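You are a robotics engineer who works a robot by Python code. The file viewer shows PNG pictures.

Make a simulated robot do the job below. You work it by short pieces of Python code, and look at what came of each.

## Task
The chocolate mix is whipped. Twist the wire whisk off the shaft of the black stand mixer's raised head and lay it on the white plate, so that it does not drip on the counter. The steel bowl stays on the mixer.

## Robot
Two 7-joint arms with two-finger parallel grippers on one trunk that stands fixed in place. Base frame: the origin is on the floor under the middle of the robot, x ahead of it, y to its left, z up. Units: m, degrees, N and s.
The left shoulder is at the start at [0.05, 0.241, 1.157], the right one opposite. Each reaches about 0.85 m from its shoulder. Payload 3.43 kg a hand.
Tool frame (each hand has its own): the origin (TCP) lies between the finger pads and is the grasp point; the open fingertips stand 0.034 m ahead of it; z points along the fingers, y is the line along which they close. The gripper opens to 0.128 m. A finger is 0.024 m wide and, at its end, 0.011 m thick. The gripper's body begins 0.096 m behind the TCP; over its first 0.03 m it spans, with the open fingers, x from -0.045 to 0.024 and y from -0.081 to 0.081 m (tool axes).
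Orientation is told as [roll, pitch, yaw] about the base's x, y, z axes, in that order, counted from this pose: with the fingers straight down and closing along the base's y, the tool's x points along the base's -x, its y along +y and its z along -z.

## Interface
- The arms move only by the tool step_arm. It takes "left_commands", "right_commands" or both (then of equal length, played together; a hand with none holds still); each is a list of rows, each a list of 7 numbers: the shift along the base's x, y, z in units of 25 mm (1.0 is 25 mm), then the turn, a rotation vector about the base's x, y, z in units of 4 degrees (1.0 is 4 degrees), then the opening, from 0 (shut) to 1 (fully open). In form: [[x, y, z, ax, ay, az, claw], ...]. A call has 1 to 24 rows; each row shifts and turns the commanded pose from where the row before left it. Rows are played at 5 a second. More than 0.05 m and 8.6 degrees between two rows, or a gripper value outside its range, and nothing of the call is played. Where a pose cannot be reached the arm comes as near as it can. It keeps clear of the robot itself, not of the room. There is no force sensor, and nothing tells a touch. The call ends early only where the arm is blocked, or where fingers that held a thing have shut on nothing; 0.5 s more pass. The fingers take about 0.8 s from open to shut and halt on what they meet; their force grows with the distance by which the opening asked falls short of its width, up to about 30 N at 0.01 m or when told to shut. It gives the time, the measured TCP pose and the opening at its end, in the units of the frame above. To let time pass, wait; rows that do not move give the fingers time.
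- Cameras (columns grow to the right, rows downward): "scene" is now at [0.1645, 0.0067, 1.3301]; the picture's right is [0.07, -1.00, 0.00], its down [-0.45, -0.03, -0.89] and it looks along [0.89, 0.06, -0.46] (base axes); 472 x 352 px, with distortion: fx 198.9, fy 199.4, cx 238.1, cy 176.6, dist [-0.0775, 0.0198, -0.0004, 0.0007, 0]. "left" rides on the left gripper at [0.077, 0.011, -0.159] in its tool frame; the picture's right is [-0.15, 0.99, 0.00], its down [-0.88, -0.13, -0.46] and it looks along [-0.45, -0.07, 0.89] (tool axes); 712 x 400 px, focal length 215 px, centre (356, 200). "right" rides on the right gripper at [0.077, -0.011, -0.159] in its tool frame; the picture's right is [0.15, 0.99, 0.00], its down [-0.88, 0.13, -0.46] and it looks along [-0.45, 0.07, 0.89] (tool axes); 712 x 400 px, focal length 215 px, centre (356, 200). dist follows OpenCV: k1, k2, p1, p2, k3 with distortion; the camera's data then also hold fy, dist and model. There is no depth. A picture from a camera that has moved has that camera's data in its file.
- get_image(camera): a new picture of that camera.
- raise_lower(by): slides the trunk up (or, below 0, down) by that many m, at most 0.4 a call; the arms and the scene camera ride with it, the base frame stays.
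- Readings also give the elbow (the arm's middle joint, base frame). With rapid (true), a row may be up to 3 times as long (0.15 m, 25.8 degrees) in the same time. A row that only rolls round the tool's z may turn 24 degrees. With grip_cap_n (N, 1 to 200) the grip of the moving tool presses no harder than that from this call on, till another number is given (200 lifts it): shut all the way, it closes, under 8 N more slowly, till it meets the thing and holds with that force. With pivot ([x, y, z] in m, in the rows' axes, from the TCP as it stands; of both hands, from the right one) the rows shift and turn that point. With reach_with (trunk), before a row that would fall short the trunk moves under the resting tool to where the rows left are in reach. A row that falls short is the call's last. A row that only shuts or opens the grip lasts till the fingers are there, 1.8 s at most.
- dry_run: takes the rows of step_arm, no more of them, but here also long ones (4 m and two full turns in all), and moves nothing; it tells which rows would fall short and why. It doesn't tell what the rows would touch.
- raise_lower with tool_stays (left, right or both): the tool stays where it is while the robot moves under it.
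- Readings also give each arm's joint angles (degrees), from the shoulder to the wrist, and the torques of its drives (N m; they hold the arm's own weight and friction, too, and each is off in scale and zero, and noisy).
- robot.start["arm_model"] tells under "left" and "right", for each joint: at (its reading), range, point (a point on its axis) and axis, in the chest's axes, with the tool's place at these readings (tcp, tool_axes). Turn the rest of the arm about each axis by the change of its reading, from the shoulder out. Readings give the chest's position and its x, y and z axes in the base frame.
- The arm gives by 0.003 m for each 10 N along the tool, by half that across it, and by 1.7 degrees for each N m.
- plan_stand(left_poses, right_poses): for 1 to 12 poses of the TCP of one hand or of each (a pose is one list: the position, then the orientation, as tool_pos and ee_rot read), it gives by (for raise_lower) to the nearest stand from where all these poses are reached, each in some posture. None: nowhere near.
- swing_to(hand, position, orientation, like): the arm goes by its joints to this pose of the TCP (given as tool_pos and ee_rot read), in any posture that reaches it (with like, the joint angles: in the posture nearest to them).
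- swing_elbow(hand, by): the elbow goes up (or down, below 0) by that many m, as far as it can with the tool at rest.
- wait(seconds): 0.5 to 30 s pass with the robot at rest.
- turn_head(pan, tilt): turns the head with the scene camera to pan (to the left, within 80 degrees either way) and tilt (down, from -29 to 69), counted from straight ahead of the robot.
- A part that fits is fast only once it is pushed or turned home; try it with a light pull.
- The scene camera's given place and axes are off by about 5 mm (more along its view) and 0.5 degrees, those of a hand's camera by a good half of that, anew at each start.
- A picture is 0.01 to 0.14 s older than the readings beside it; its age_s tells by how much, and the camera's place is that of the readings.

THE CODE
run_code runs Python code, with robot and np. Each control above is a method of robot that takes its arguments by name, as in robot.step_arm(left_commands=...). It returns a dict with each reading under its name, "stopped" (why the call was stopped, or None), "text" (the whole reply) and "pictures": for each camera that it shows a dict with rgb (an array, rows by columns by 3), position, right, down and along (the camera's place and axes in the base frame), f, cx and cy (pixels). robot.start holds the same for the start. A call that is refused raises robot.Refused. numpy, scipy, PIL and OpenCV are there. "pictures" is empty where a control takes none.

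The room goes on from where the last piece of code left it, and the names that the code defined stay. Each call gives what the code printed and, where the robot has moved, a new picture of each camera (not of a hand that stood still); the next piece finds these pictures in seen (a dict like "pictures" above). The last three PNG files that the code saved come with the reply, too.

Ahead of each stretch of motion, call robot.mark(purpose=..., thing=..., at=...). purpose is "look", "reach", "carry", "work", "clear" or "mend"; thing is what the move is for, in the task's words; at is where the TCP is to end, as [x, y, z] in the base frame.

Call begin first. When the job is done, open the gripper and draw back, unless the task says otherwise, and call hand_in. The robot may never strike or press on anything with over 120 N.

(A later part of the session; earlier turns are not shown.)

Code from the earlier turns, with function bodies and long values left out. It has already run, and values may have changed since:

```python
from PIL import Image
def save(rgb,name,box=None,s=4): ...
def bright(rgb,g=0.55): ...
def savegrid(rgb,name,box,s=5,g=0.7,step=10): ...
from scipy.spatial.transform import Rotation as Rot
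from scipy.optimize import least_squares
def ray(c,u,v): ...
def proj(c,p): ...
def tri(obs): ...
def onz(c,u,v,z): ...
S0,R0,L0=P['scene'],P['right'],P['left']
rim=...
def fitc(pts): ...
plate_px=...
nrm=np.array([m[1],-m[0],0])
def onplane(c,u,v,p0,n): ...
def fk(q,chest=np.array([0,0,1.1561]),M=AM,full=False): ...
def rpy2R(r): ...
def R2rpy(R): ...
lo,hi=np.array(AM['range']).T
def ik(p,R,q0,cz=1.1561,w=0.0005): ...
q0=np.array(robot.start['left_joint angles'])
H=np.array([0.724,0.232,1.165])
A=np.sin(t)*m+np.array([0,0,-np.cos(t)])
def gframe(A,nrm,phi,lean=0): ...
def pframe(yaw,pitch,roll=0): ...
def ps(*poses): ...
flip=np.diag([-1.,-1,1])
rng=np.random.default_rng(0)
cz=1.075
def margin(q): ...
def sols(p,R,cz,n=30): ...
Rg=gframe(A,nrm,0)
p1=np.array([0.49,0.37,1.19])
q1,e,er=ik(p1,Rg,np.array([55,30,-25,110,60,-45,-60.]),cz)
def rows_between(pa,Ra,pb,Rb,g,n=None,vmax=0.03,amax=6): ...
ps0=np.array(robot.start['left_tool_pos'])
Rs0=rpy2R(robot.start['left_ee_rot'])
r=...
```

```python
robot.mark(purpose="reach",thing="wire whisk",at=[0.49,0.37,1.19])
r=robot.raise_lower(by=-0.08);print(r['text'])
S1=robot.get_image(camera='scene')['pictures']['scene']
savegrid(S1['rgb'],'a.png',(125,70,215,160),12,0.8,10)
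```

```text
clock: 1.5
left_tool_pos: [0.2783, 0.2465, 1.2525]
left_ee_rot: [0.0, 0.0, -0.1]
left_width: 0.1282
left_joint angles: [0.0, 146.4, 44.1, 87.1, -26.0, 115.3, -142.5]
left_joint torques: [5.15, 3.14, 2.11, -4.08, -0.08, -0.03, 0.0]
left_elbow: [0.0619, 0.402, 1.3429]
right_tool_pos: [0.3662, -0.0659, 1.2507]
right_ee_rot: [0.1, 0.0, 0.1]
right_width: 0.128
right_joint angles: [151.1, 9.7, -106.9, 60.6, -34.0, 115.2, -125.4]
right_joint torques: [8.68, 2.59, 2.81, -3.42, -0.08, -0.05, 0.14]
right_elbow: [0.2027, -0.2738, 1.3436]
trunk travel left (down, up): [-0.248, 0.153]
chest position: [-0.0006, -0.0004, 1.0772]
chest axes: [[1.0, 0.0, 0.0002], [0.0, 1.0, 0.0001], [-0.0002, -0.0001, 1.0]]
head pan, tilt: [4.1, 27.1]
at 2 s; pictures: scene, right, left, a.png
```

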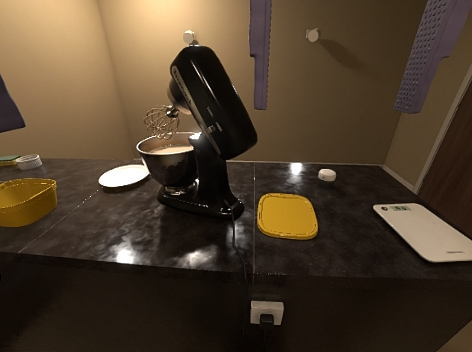

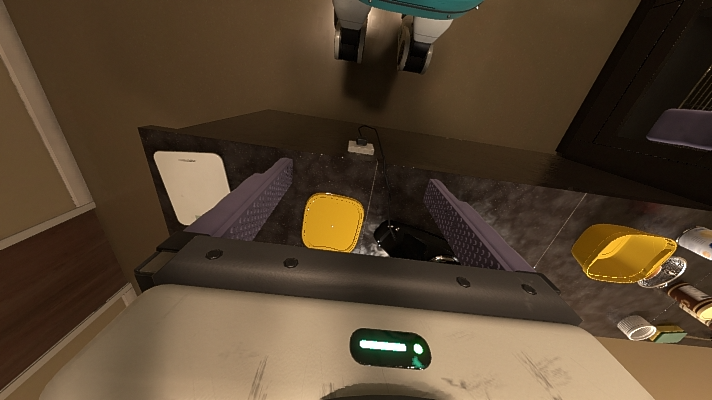

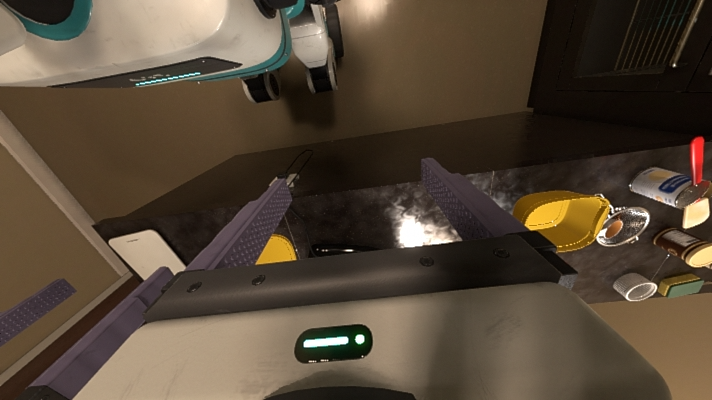

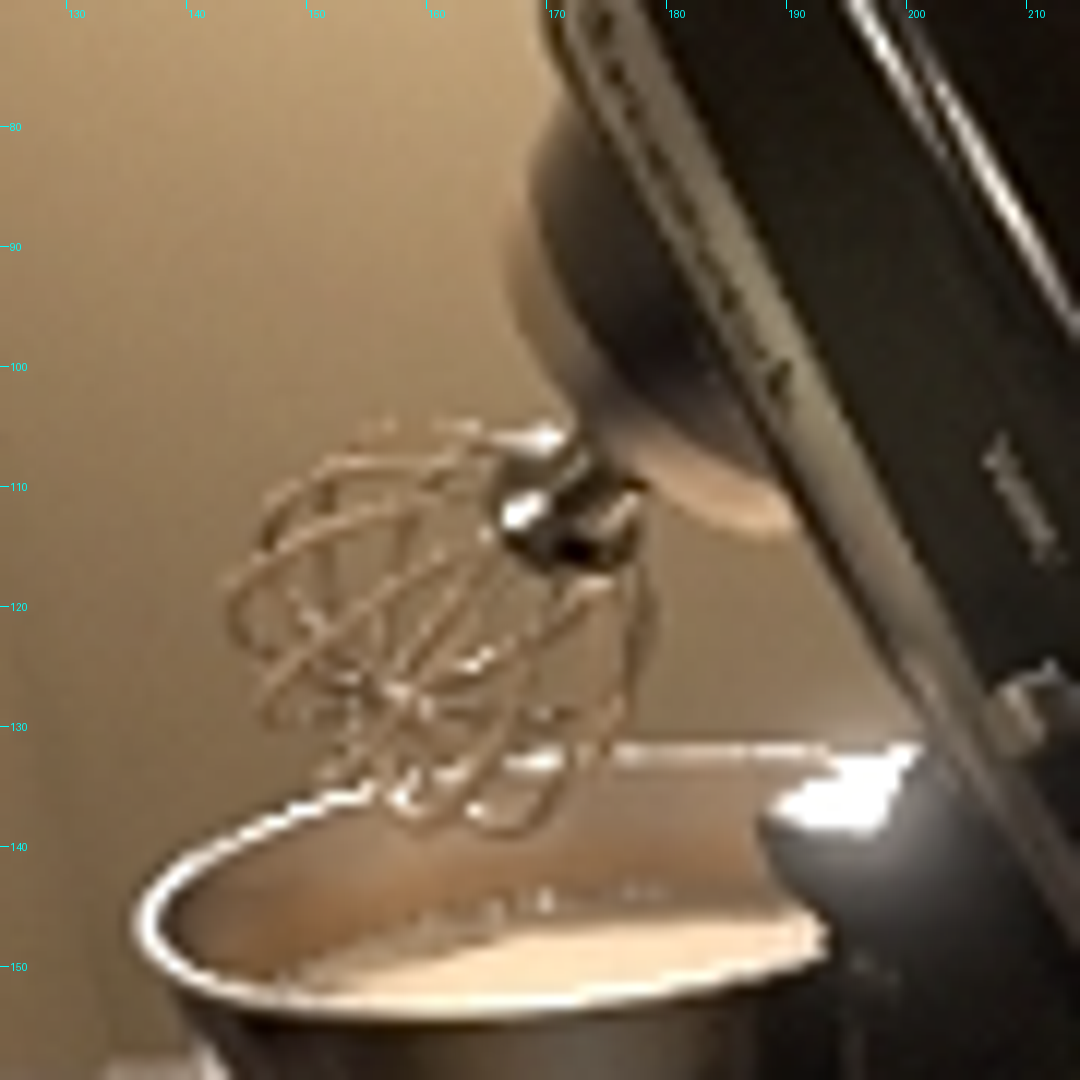

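```python
print(S1['position'])
print('hub',tri([(S0,175.8,138.3),(S1,171.8,111.3)]))
print('tip',tri([(S0,161.5,151),(S1,157.5,127.2)]))
print('lever',tri([(S0,213.5,161.5),(S1,210,128.3)]))
rim1=[(136.8,146.3),(140,150.7),(148,153),(160,153.8),(175,152.7),(188,150.2),(142,140.7),(153,136),(169,132.8),(180,132),(190,132)]
def fit_hcircle(obs,x0):
    th=np.linspace(0,2*np.pi,1441)
    def f(x):
        pts=np.c_[x[0]+x[3]*np.cos(th),x[1]+x[3]*np.sin(th),np.full_like(th,x[2])]
        res=[]
        for c,px in obs:
            uv=proj(c,pts)
            for p in px:
                i=np.argmin(np.linalg.norm(uv[:-1]-p,axis=1));tg=uv[i+1]-uv[i];tg/=np.linalg.norm(tg);d=p-uv[i]
                res.append(tg[0]*d[1]-tg[1]*d[0])
        return np.array(res)
    s=least_squares(f,x0,diff_step=1e-3);return s.x,np.std(s.fun)
print(fit_hcircle([(S0,rim),(S1,rim1)],[0.73,0.24,1.08,0.105]))
savegrid(S1['rgb'],'a.png',(90,150,170,205),12,1.0,10)
savegrid(S1['rgb'],'b.png',(130,35,270,230),6,0.5,10)
```

```text
[0.1643 0.0066 1.2504]
hub (array([0.7334, 0.237 , 1.1617]), [array([-0.2,  0. ]), array([ 0.2, -0. ])])
tip (array([0.7675, 0.306 , 1.1076]), [array([ 0., -0.]), array([-0.1, -0. ])])
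lever (array([0.5969, 0.098 , 1.1465]), [array([-0.7,  0.1]), array([ 0.8, -0.1])])
(array([0.7608, 0.2559, 1.0644, 0.1121]), np.float64(0.3454323924274337))
at 2 s; pictures: a.png, b.png
```

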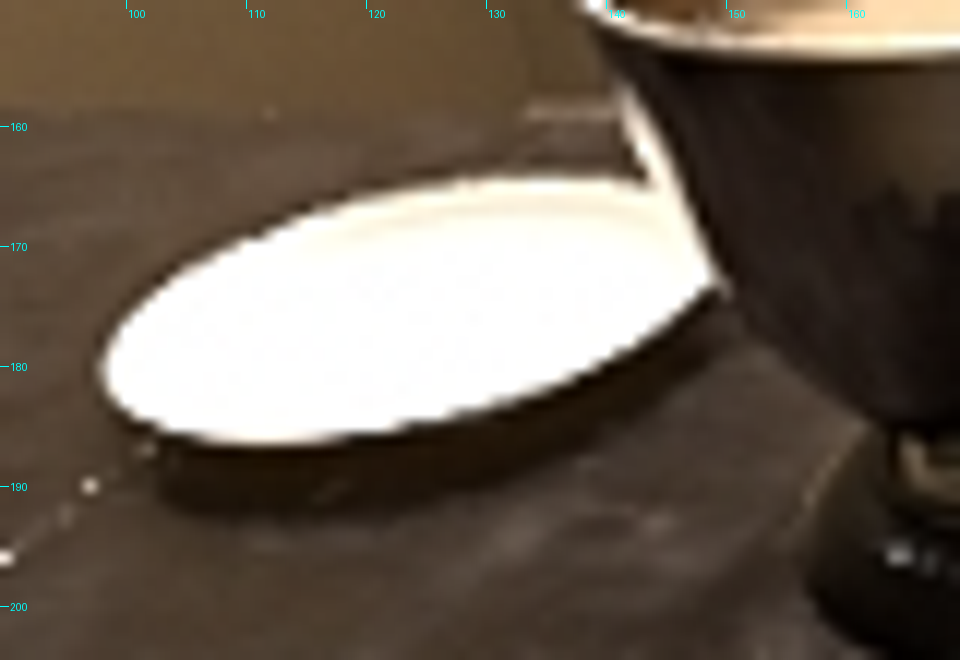

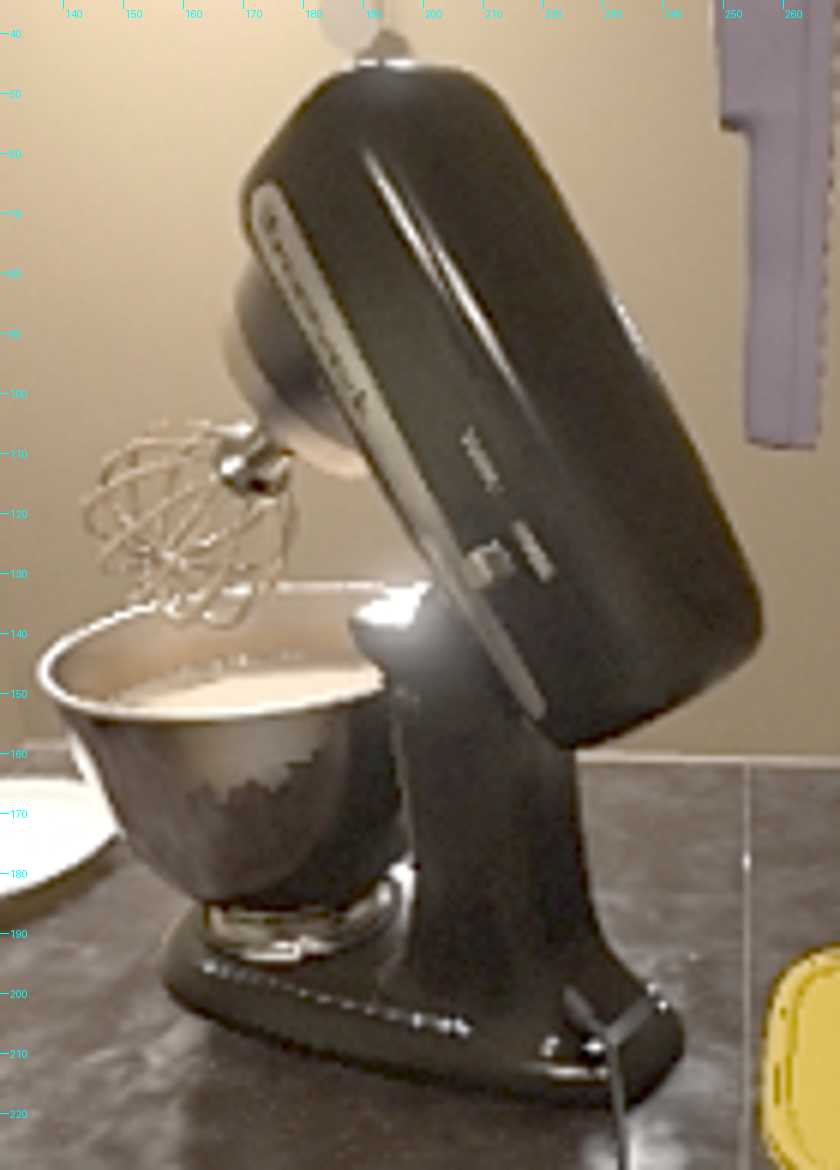

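```python
plate1=[(98,180.3),(100,183.8),(106,186.1),(114,186.5),(125,184.8),(137,181),(147,175),(101,175),(109,169.7),(120,165.8),(132,164.2),(141,164.4)]
print(fit_hcircle([(S0,plate_px),(S1,plate1)],[0.83,0.51,0.905,0.1]))
p1=np.array([0.50,0.36,1.18])
q1,e,er=ik(p1,Rg,np.array([45,50,10,115,80,-60,-55.]),1.077);print(q1.round(0),e,er)
robot.mark(purpose="reach",thing="wire whisk",at=[float(x) for x in p1])
try:
    r=robot.swing_to(hand='left',position=[float(x) for x in p1],orientation=[float(x) for x in R2rpy(Rg)],like=[float(x) for x in q1]);print(r['text'])
except robot.Refused as ex: print('refused',ex)
```

```text
(array([0.8638, 0.5358, 0.8871, 0.1029]), np.float64(0.2836157774715949))
[ 28.  48.  27. 118.  82. -67. -62.] 2.5413409459462363e-07 4.532382461672351e-05
clock: 5.0
left_tool_pos: [0.5005, 0.36, 1.18]
left_ee_rot: [90.0, -35.2, -118.2]
left_width: 0.1282
left_joint angles: [27.2, 120.8, -27.2, 117.8, 54.0, 19.2, 5.6]
left_joint torques: [4.09, 9.26, 6.06, -2.74, 0.25, 0.54, -0.08]
left_elbow: [-0.0022, 0.511, 1.2199]
right_tool_pos: [0.3673, -0.066, 1.2499]
right_ee_rot: [0.1, 0.0, 0.1]
right_width: 0.128
right_joint angles: [151.1, 9.9, -106.9, 60.8, -34.0, 115.0, -125.4]
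right_joint torques: [8.85, 2.17, 2.62, -3.98, -0.04, 0.12, 0.09]
right_elbow: [0.2027, -0.2738, 1.3436]
trunk travel left (down, up): [-0.248, 0.153]
chest position: [-0.0004, -0.0003, 1.0772]
chest axes: [[1.0, 0.0, -0.0001], [0.0, 1.0, 0.0001], [0.0001, -0.0001, 1.0]]
head pan, tilt: [4.1, 27.1]
at 5 s; pictures: scene, left
```

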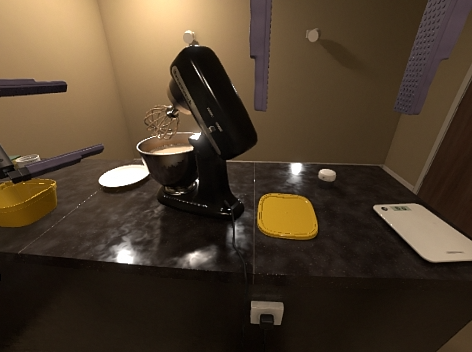

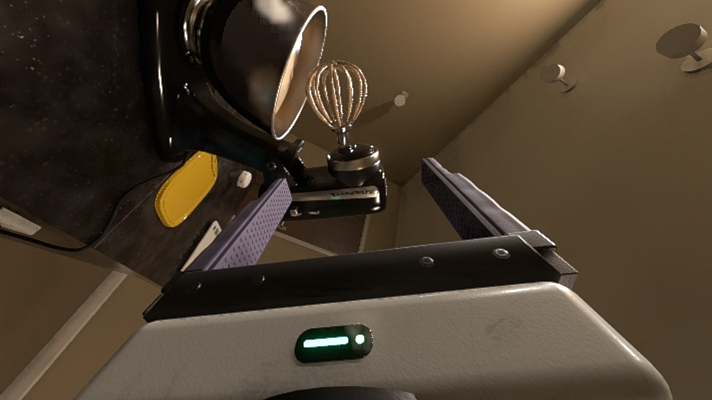

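```python
def avg(cam,n=6):
    ims=[robot.get_image(camera=cam)['pictures'][cam] for i in range(n)]
    c=dict(ims[-1]);c['rgb']=np.mean([i['rgb'] for i in ims],0);return c
L1=avg('left');S2=avg('scene');cur=r
print({k:v for k,v in L1.items() if k!='rgb'})
savegrid(L1['rgb'],'a.png',(260,0,410,230),6,0.6,10)
savegrid(L1['rgb'],'b.png',(310,105,390,185),14,0.6,5)
```

```text
{'position': array([0.3954, 0.4974, 1.1435]), 'right': array([0.2121, 0.3988, 0.8922]), 'down': array([-0.7762, -0.4859,  0.4017]), 'along': array([ 0.5937, -0.7777,  0.2065]), 'f': 215.2, 'cx': 356.0, 'cy': 200.0, 'age_s': 0.098}
at 5 s; pictures: a.png, b.png
```

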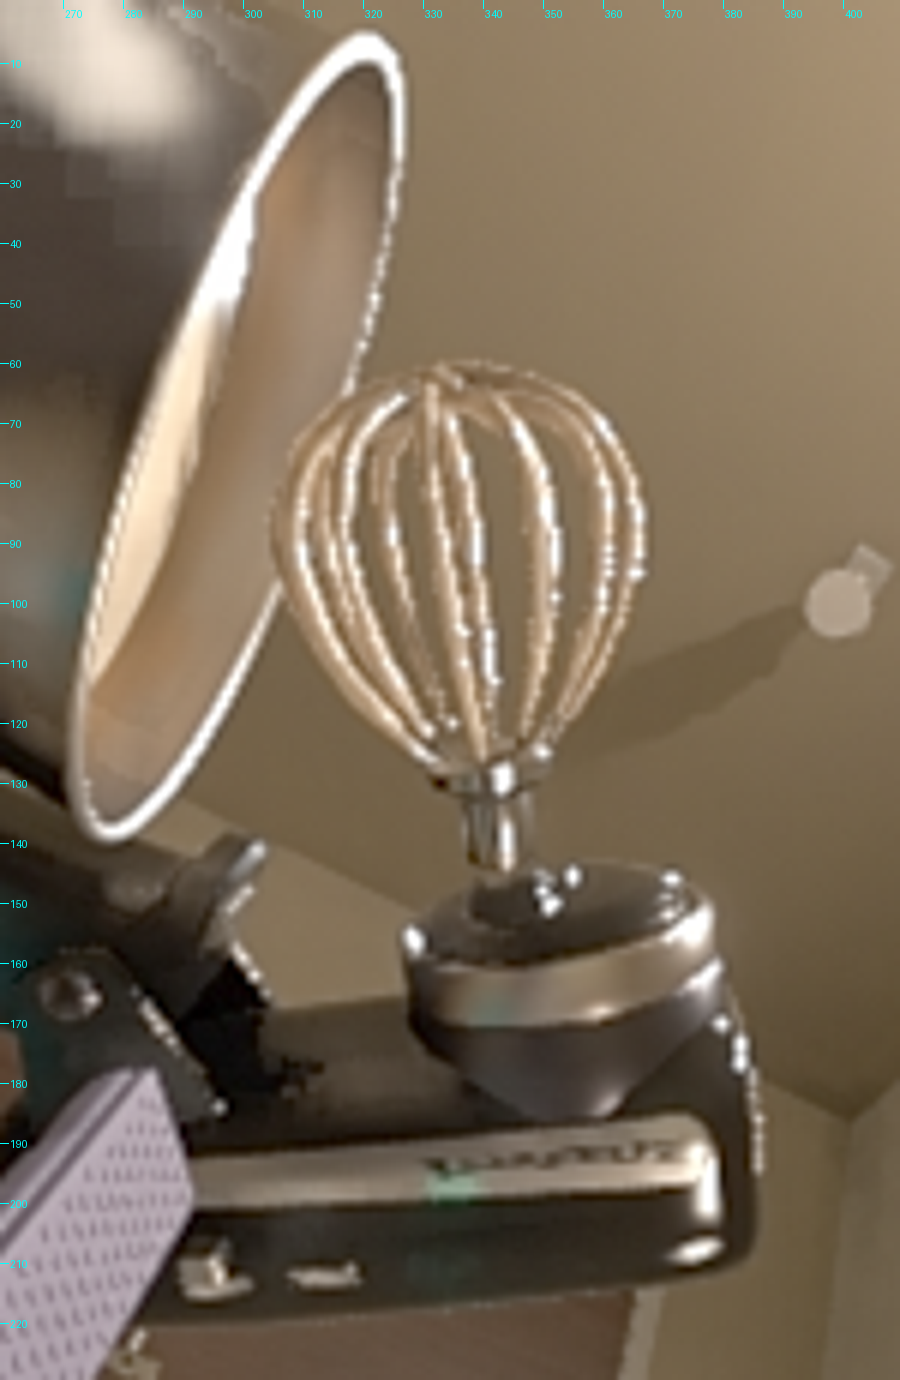

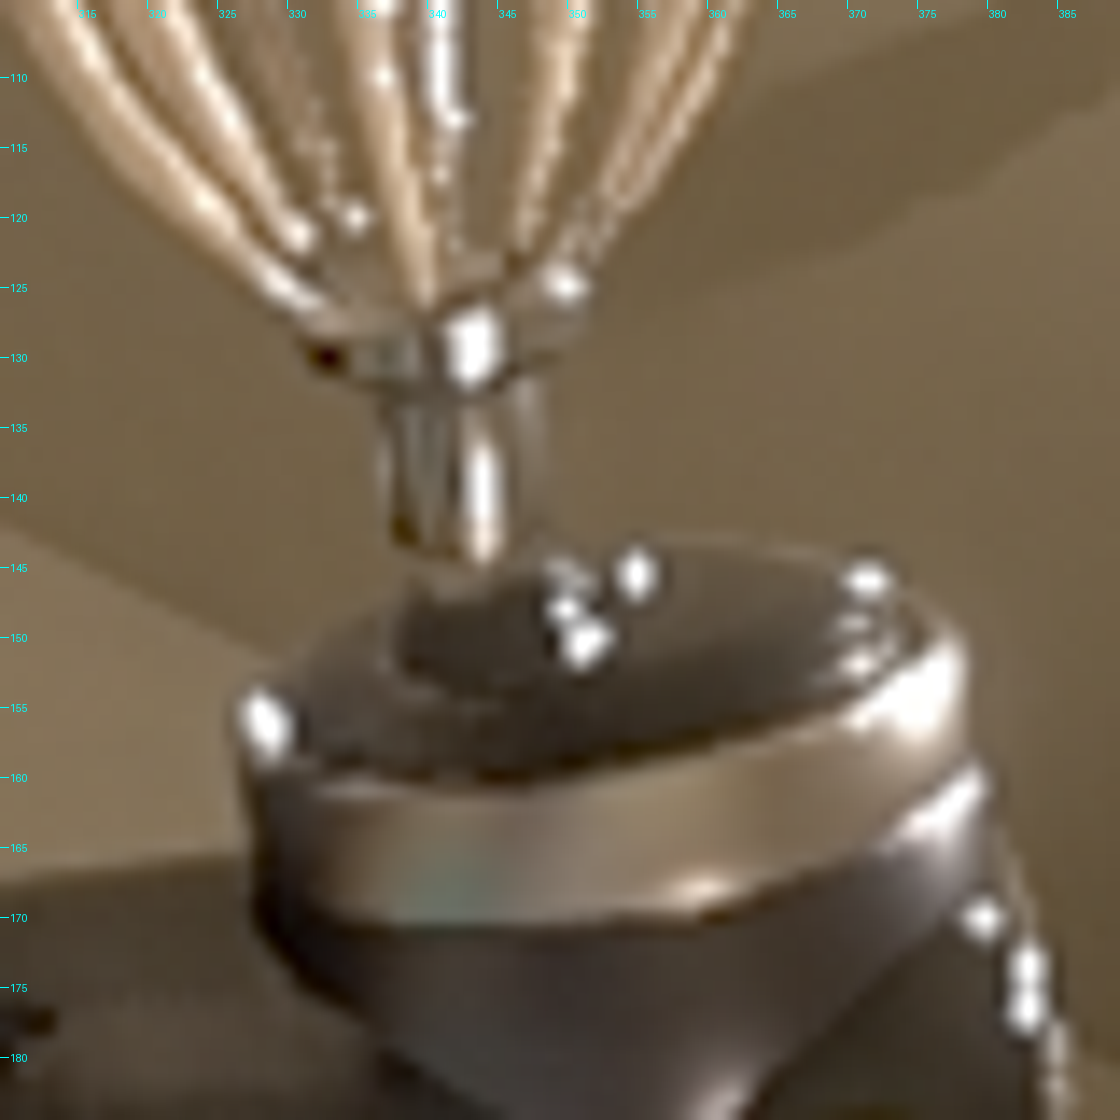

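```python
print('collar',tri([(S0,175.3,138.7),(S1,171.3,111.8),(L1,340.7,126.5)]))
print('tip',tri([(S0,161.5,151),(S1,157.5,127.2),(L1,334.5,64)]))
print('lever',tri([(S0,213.5,161.5),(S1,210,128.3),(L1,294,210.5)]))
rimL=[(320,7.5),(325.5,20),(324.5,35),(321.7,50),(317.8,63),(303,103),(296,117.5),(287,131),(278,138.5),(272,128),(273.3,110),(278.5,88),(286.5,63),(303,28),(311,15)]
print(fit_hcircle([(S0,rim),(S1,rim1),(L1,rimL)],[0.75,0.25,1.07,0.11]))
savegrid(S2['rgb'],'a.png',(138,75,205,145),16,0.7,5)
```

```text
collar (array([0.7381, 0.2401, 1.1547]), [array([0.2, 1.4]), array([0.6, 1.7]), array([4.7, 1.1])])
tip (array([0.7823, 0.3131, 1.1   ]), [array([0.2, 0.6]), array([0.2, 1.3]), array([3.6, 1.1])])
lever (array([0.6119, 0.1009, 1.1375]), [array([-0.6,  1. ]), array([1. , 2.3]), array([3.9, 0.4])])
(array([0.7736, 0.2639, 1.0509, 0.1121]), np.float64(2.1584023446564617))
at 5 s; pictures: a.png
```

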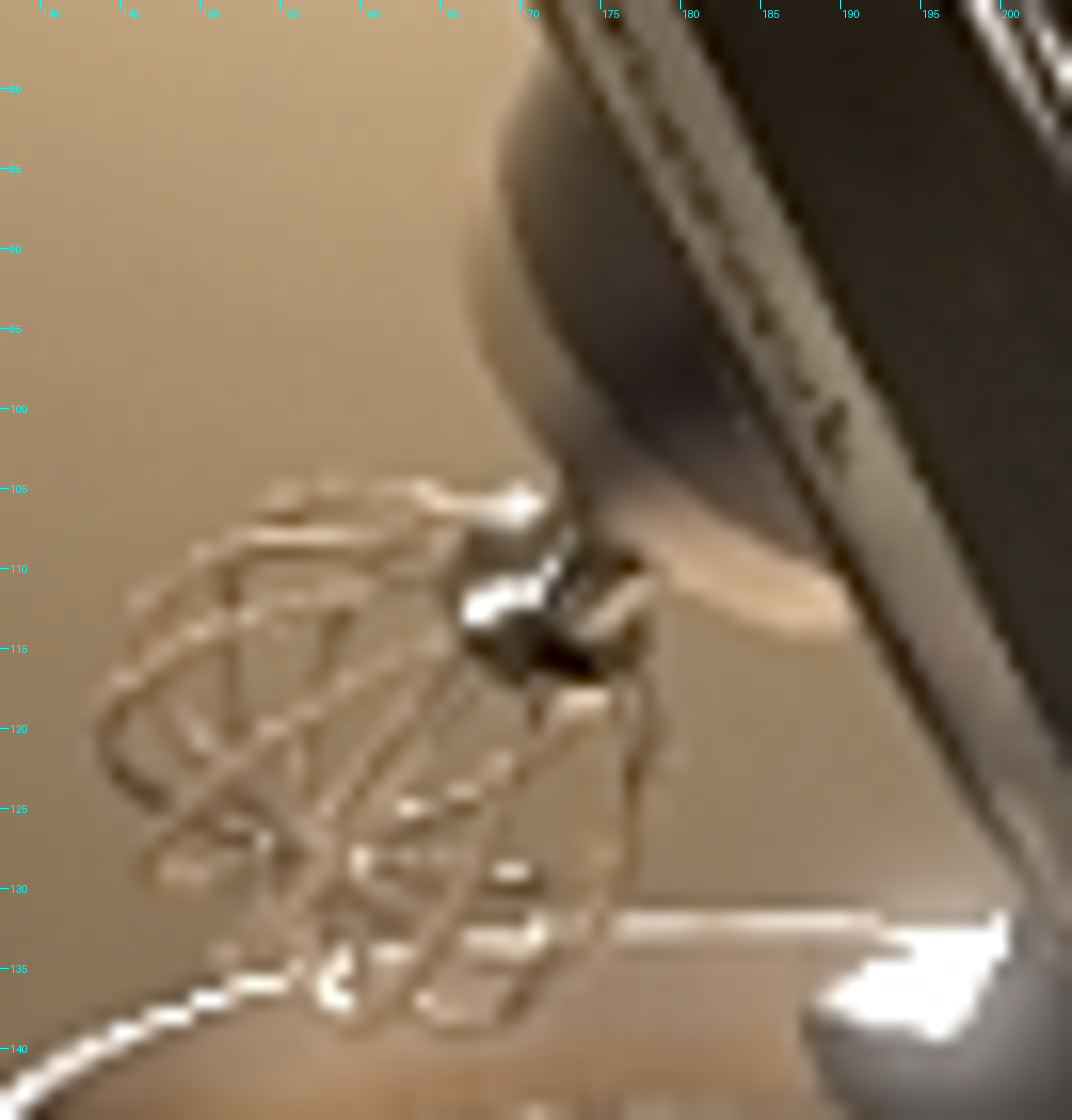

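```python
SL=np.array([0.732,0.228,1.16])
def placeframe(yaw,p,el):
    yaw,p,el=np.radians([yaw,p,el])
    f=np.array([np.cos(yaw),np.sin(yaw),0]);l=np.array([-np.sin(yaw),np.cos(yaw),0]);u=np.array([0,0,1.])
    z=np.cos(p)*f-np.sin(p)*u;az_=np.sin(el);af=az_*np.tan(p);al=np.sqrt(1-az_**2-af**2)
    x=af*f+al*l+az_*u
    return np.c_[x,np.cross(z,x),z]
def chain(p,R,wps):
    rows=[]
    for pb,Rb,g,n in wps:
        rows+=rows_between(p,R,pb,Rb,g,n);p,R=np.array(pb),Rb
    return rows
G=lambda phi:gframe(A,nrm,phi)
T=lambda phi,d=0.017:SL-d*G(phi)[:,2]
Rp=placeframe(15,40,20)
wps=[(T(-18,0.08),G(-18),0.5,2),(T(-18),G(-18),0.5,1),(T(8),G(8),0.5,2),(T(33),G(33),0.5,2),(T(33)+0.035*A,G(33),0.5,1),([0.77,0.40,1.17],G(20),0.5,2),([0.78,0.45,1.05],placeframe(5,30,0),0.5,2),([0.805,0.445,0.935],Rp,0.5,2)]
pc=np.array(cur['left_tool_pos']);Rc=rpy2R(cur['left_ee_rot'])
r=robot.dry_run(left_commands=chain(pc,Rc,wps));print(r['text'],r.keys())
```

```text
left hand would fall short: row 9, 10, 11 (row 9: the arm is stretched; short by 0.022 m and 2.0 degrees; another posture of the arm reaches the last pose; with reach_with the robot looks for a place from which the rows are in reach) dict_keys(['stopped', 'text', 'left hand would fall short', 'pictures'])
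at 5 s; pictures: scene
```

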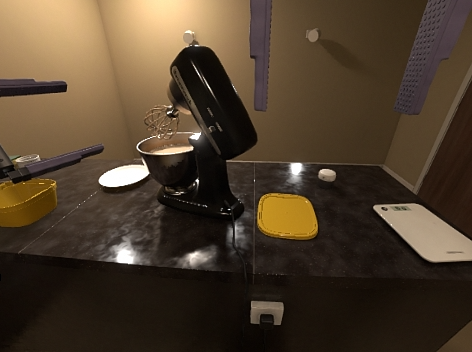

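```python
def smooth_rows(pa,Ra,pb,Rb,ga,gb,n):
    d=np.array(pb)-np.array(pa);rv=np.degrees(Rot.from_matrix(Rb@Ra.T).as_rotvec())
    u=np.linspace(0,1,n+1);s=u*u*(3-2*u)
    return [[float(x) for x in list(d*(s[i+1]-s[i])/0.025)+list(rv*(s[i+1]-s[i])/4)+[ga+(gb-ga)*s[i+1]]] for i in range(n)]
R1=avg('right',4)
hist={'L1':cur}
robot.mark(purpose="reach",thing="wire whisk",at=[float(x) for x in T(-18)])
cmdp,cmdR=T(-18,0.095),G(-18)
cur=robot.step_arm(left_commands=smooth_rows(p1,Rg,cmdp,cmdR,1,0.5,9));print(cur['text']);print(cmdp,R2rpy(cmdR))
L2=avg('left');S3=avg('scene');hist['L2']=cur
savegrid(L2['rgb'],'a.png',(260,0,430,230),6,0.6,10)
savegrid(L2['rgb'],'b.png',(310,100,410,200),12,0.6,5)
savegrid(S3['rgb'],'c.png',(30,70,210,190),8,0.6,10)
```

```text
clock: 7.8
left_tool_pos: [0.6452, 0.2548, 1.1364]
left_ee_rot: [108.0, -35.1, -117.8]
left_width: 0.0633
left_joint angles: [37.6, 39.2, -15.3, 109.3, 26.4, -27.6, -30.1]
left_joint torques: [12.01, 4.71, 4.7, 3.34, -0.16, 1.04, -0.05]
left_elbow: [0.2142, 0.4338, 0.8964]
right_tool_pos: [0.3672, -0.0659, 1.2499]
right_ee_rot: [0.1, 0.0, 0.1]
right_width: 0.128
right_joint angles: [151.1, 9.8, -106.9, 60.6, -34.0, 115.2, -125.4]
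right_joint torques: [8.93, 2.39, 2.56, -3.99, 0.0, 0.12, 0.08]
right_elbow: [0.2027, -0.2738, 1.3436]
left joints allow a turn about the tool's z of: [270.0, -170.0]
trunk travel left (down, up): [-0.248, 0.153]
chest position: [-0.0005, -0.0003, 1.0768]
chest axes: [[1.0, 0.0, 0.0], [0.0, 1.0, 0.0], [0.0, 0.0, 1.0]]
head pan, tilt: [4.1, 27.1]
[0.6443 0.2555 1.136 ] [ 108.  -35. -118.]
at 8 s; pictures: scene, left, a.png, b.png, c.png
```

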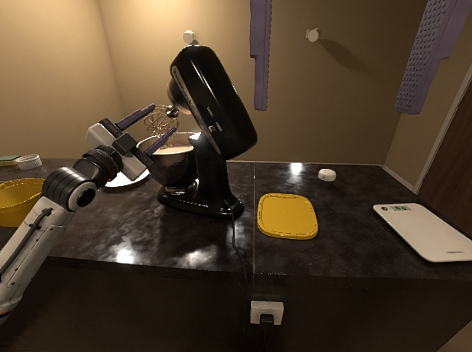

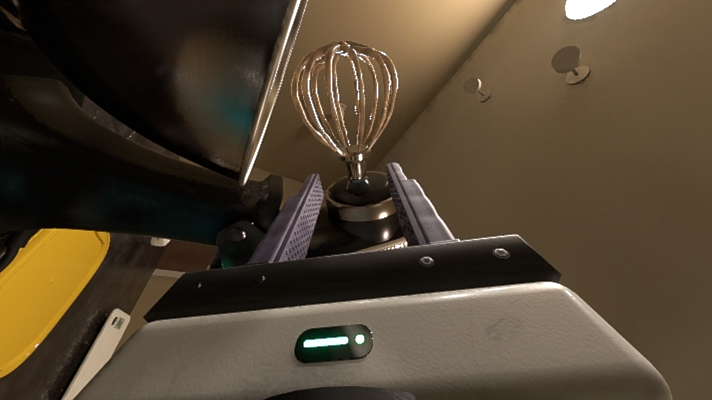

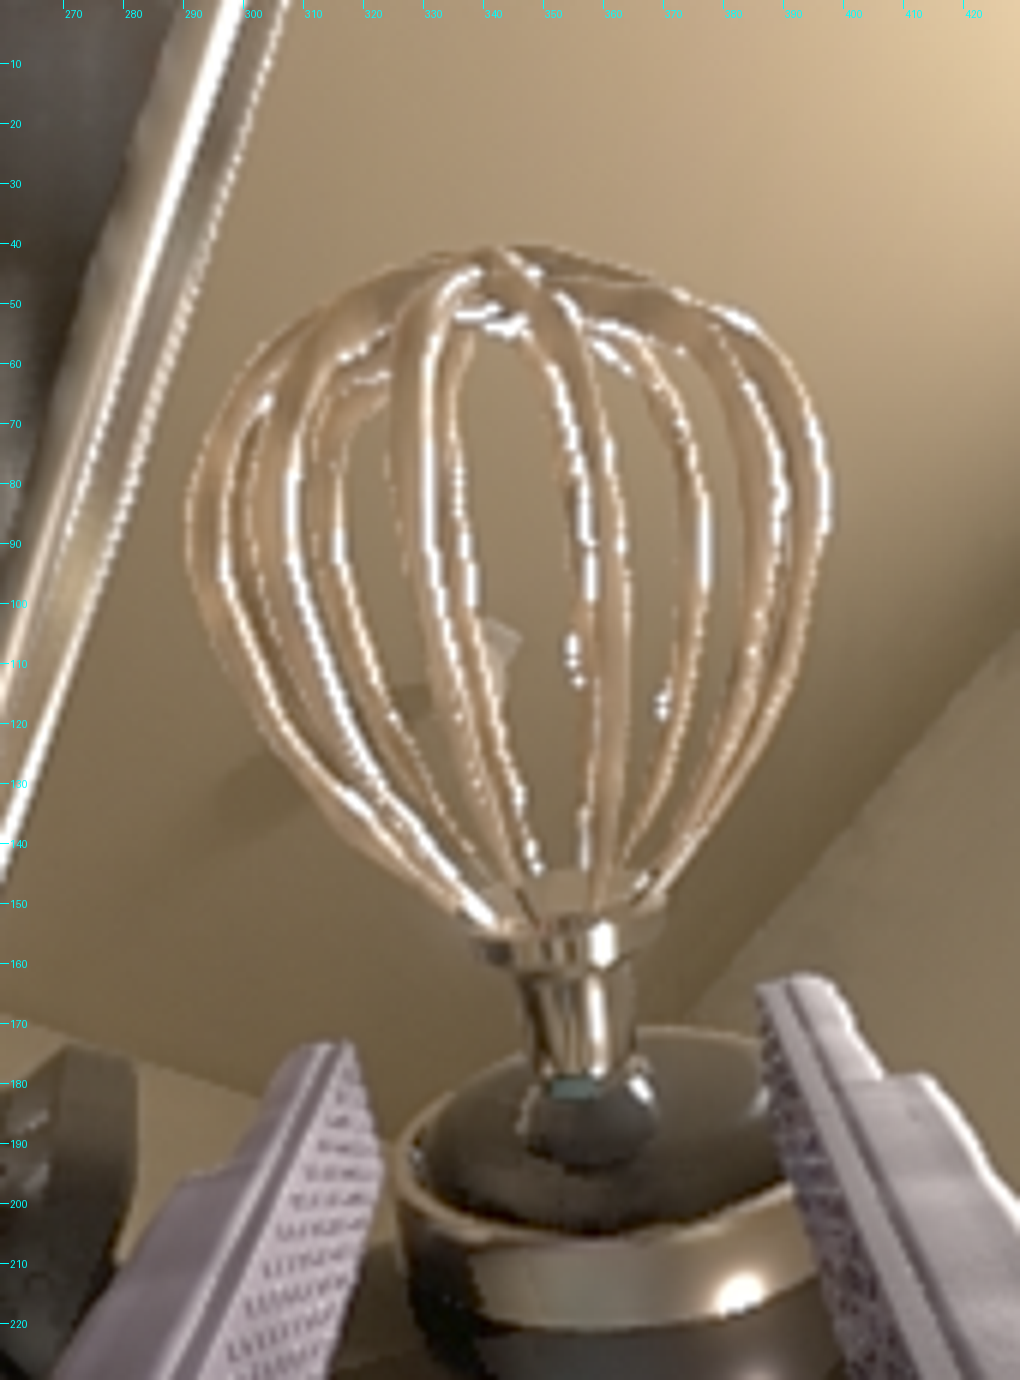

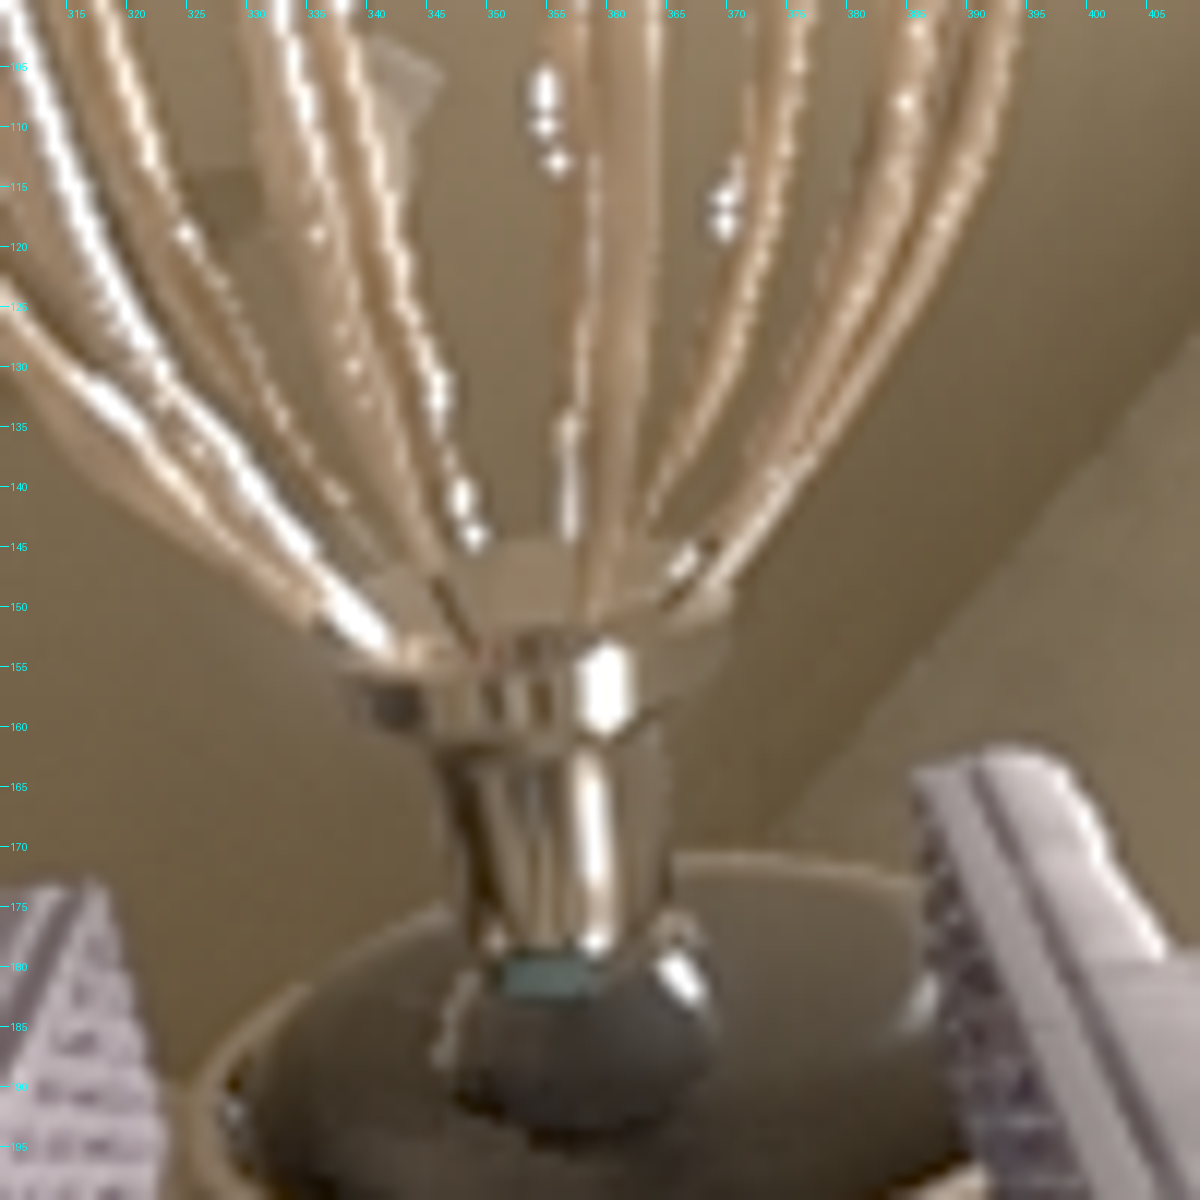

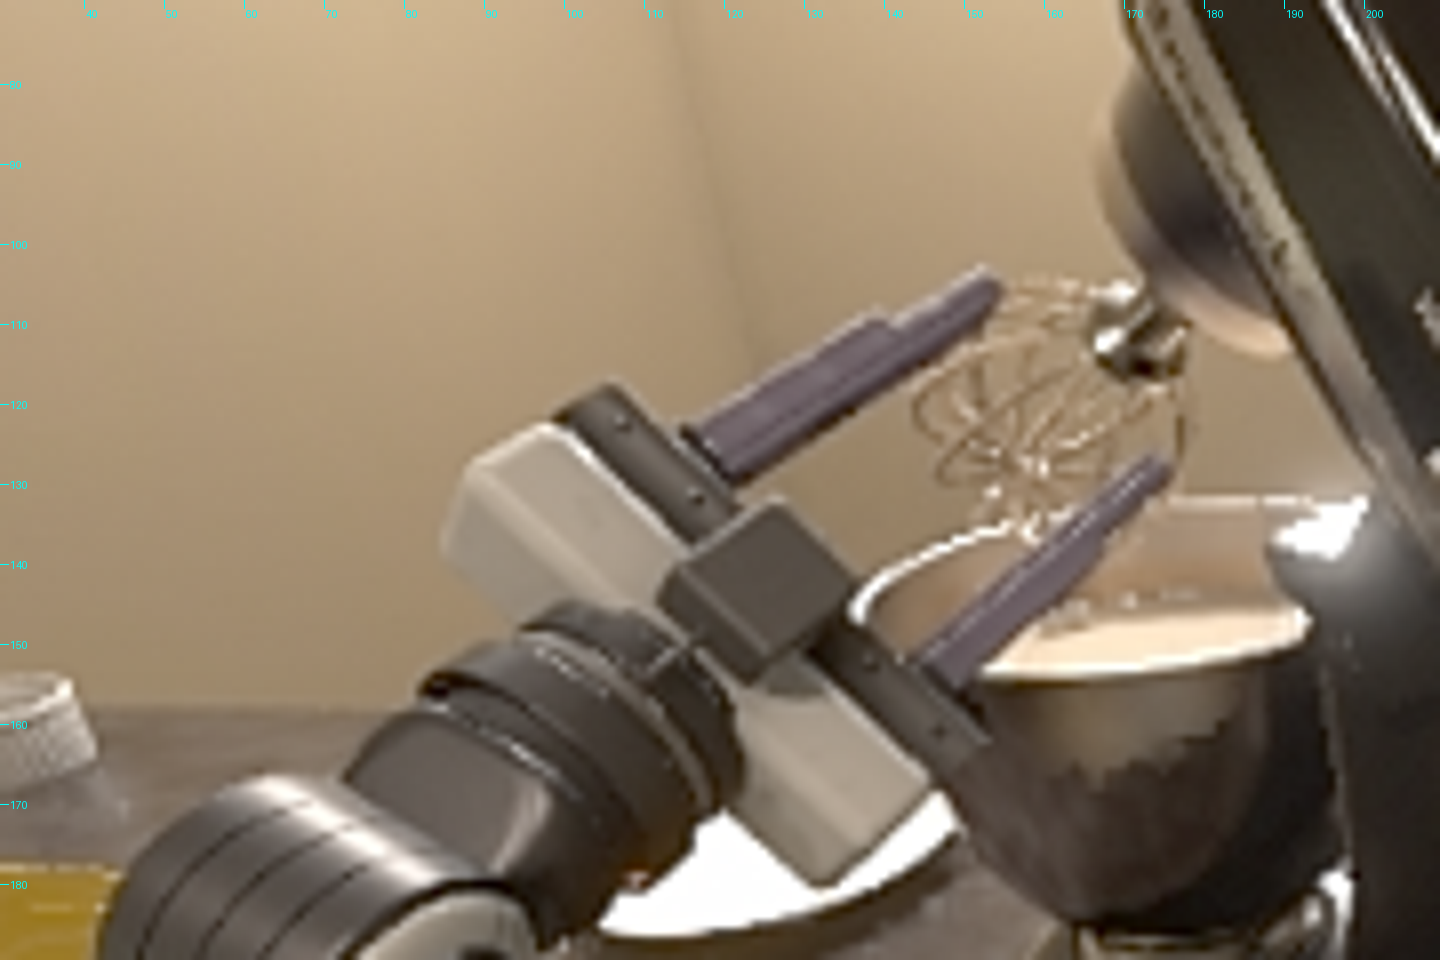

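```python
from PIL import ImageDraw
def tile(rgb,box,s,g=0.7,step=5,marks=None,lines=None):
    im=Image.fromarray(bright(rgb,g)).crop(box)
    im=im.resize((int(im.width*s),int(im.height*s)),Image.BICUBIC)
    d=ImageDraw.Draw(im)
    for x in range((box[0]//step+1)*step,box[2],step):
        X=(x-box[0]+0.5)*s
        d.line([(X,0),(X,8)],fill=(0,255,255)); d.text((X+2,8),str(x),fill=(0,255,255))
        for y in range((box[1]//step+1)*step,box[3],step):
            d.point([(X,(y-box[1]+0.5)*s)],fill=(0,255,255))
    for y in range((box[1]//step+1)*step,box[3],step):
        Y=(y-box[1]+0.5)*s
        d.line([(0,Y),(8,Y)],fill=(0,255,255)); d.text((10,Y-5),str(y),fill=(0,255,255))
    if marks is not None:
        for u,v in marks:
            X=(u-box[0]+0.5)*s;Y=(v-box[1]+0.5)*s;d.ellipse([X-2,Y-2,X+2,Y+2],fill=(255,0,0))
    for ln in (lines or []):
        d.line([((u-box[0]+0.5)*s,(v-box[1]+0.5)*s) for u,v in ln],fill=(0,255,0))
    return im
def sheet(tiles,name,cols=3):
    w=max(t.width for t in tiles);h=max(t.height for t in tiles);rows=(len(tiles)+cols-1)//cols
    im=Image.new('RGB',(w*min(cols,len(tiles)),h*rows))
    for i,t in enumerate(tiles): im.paste(t,(w*(i%cols),h*(i//cols)))
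    im.save(name)
def pose(r,h='left'): return np.array(r[h+'_tool_pos']),rpy2R(r[h+'_ee_rot'])
def tips(r,h='left'):
    p,R=pose(r,h);w=r[h+'_width']/2
    return np.array([p+R@np.array([x,sg*(w+dy),0.034]) for sg in (-1,1) for x in (0.012,-0.012) for dy in (0,0.011)])
def ctile(c,u,v,marks=None,r=20,s=12,g=0.7): 
    u=int(u);v=int(v);return tile(c['rgb'],(u-r,v-r,u+r,v+r),s,g,5,marks)
sheet([ctile(S2,60,88,proj(S2,tips(hist['L1']))),ctile(S2,98,150,proj(S2,tips(hist['L1']))),ctile(S2,260,105,proj(S2,tips(hist['L1'],'right'))),ctile(S2,408,108,proj(S2,tips(hist['L1'],'right'))),ctile(S3,152,105,proj(S3,tips(hist['L2']))),ctile(S3,174,128,proj(S3,tips(hist['L2'])))],'a.png')
sheet([ctile(L1,285,188,proj(L1,tips(hist['L1']))),ctile(L1,425,168,proj(L1,tips(hist['L1']))),ctile(L2,315,183,proj(L2,tips(hist['L2']))),ctile(L2,392,173,proj(L2,tips(hist['L2']))),ctile(R1,285,168,proj(R1,tips(hist['L1'],'right'))),ctile(R1,430,188,proj(R1,tips(hist['L1'],'right')))],'b.png')
sheet([ctile(S0,190,45),ctile(S2,190,38),ctile(L1,400,100),ctile(L1,555,77),ctile(L2,475,89),ctile(L2,566,62),ctile(L1,682,42,r=30,s=8),ctile(S0,312,44),ctile(S2,313,36)],'c.png')
```

```text
at 8 s; pictures: a.png, b.png, c.png
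```

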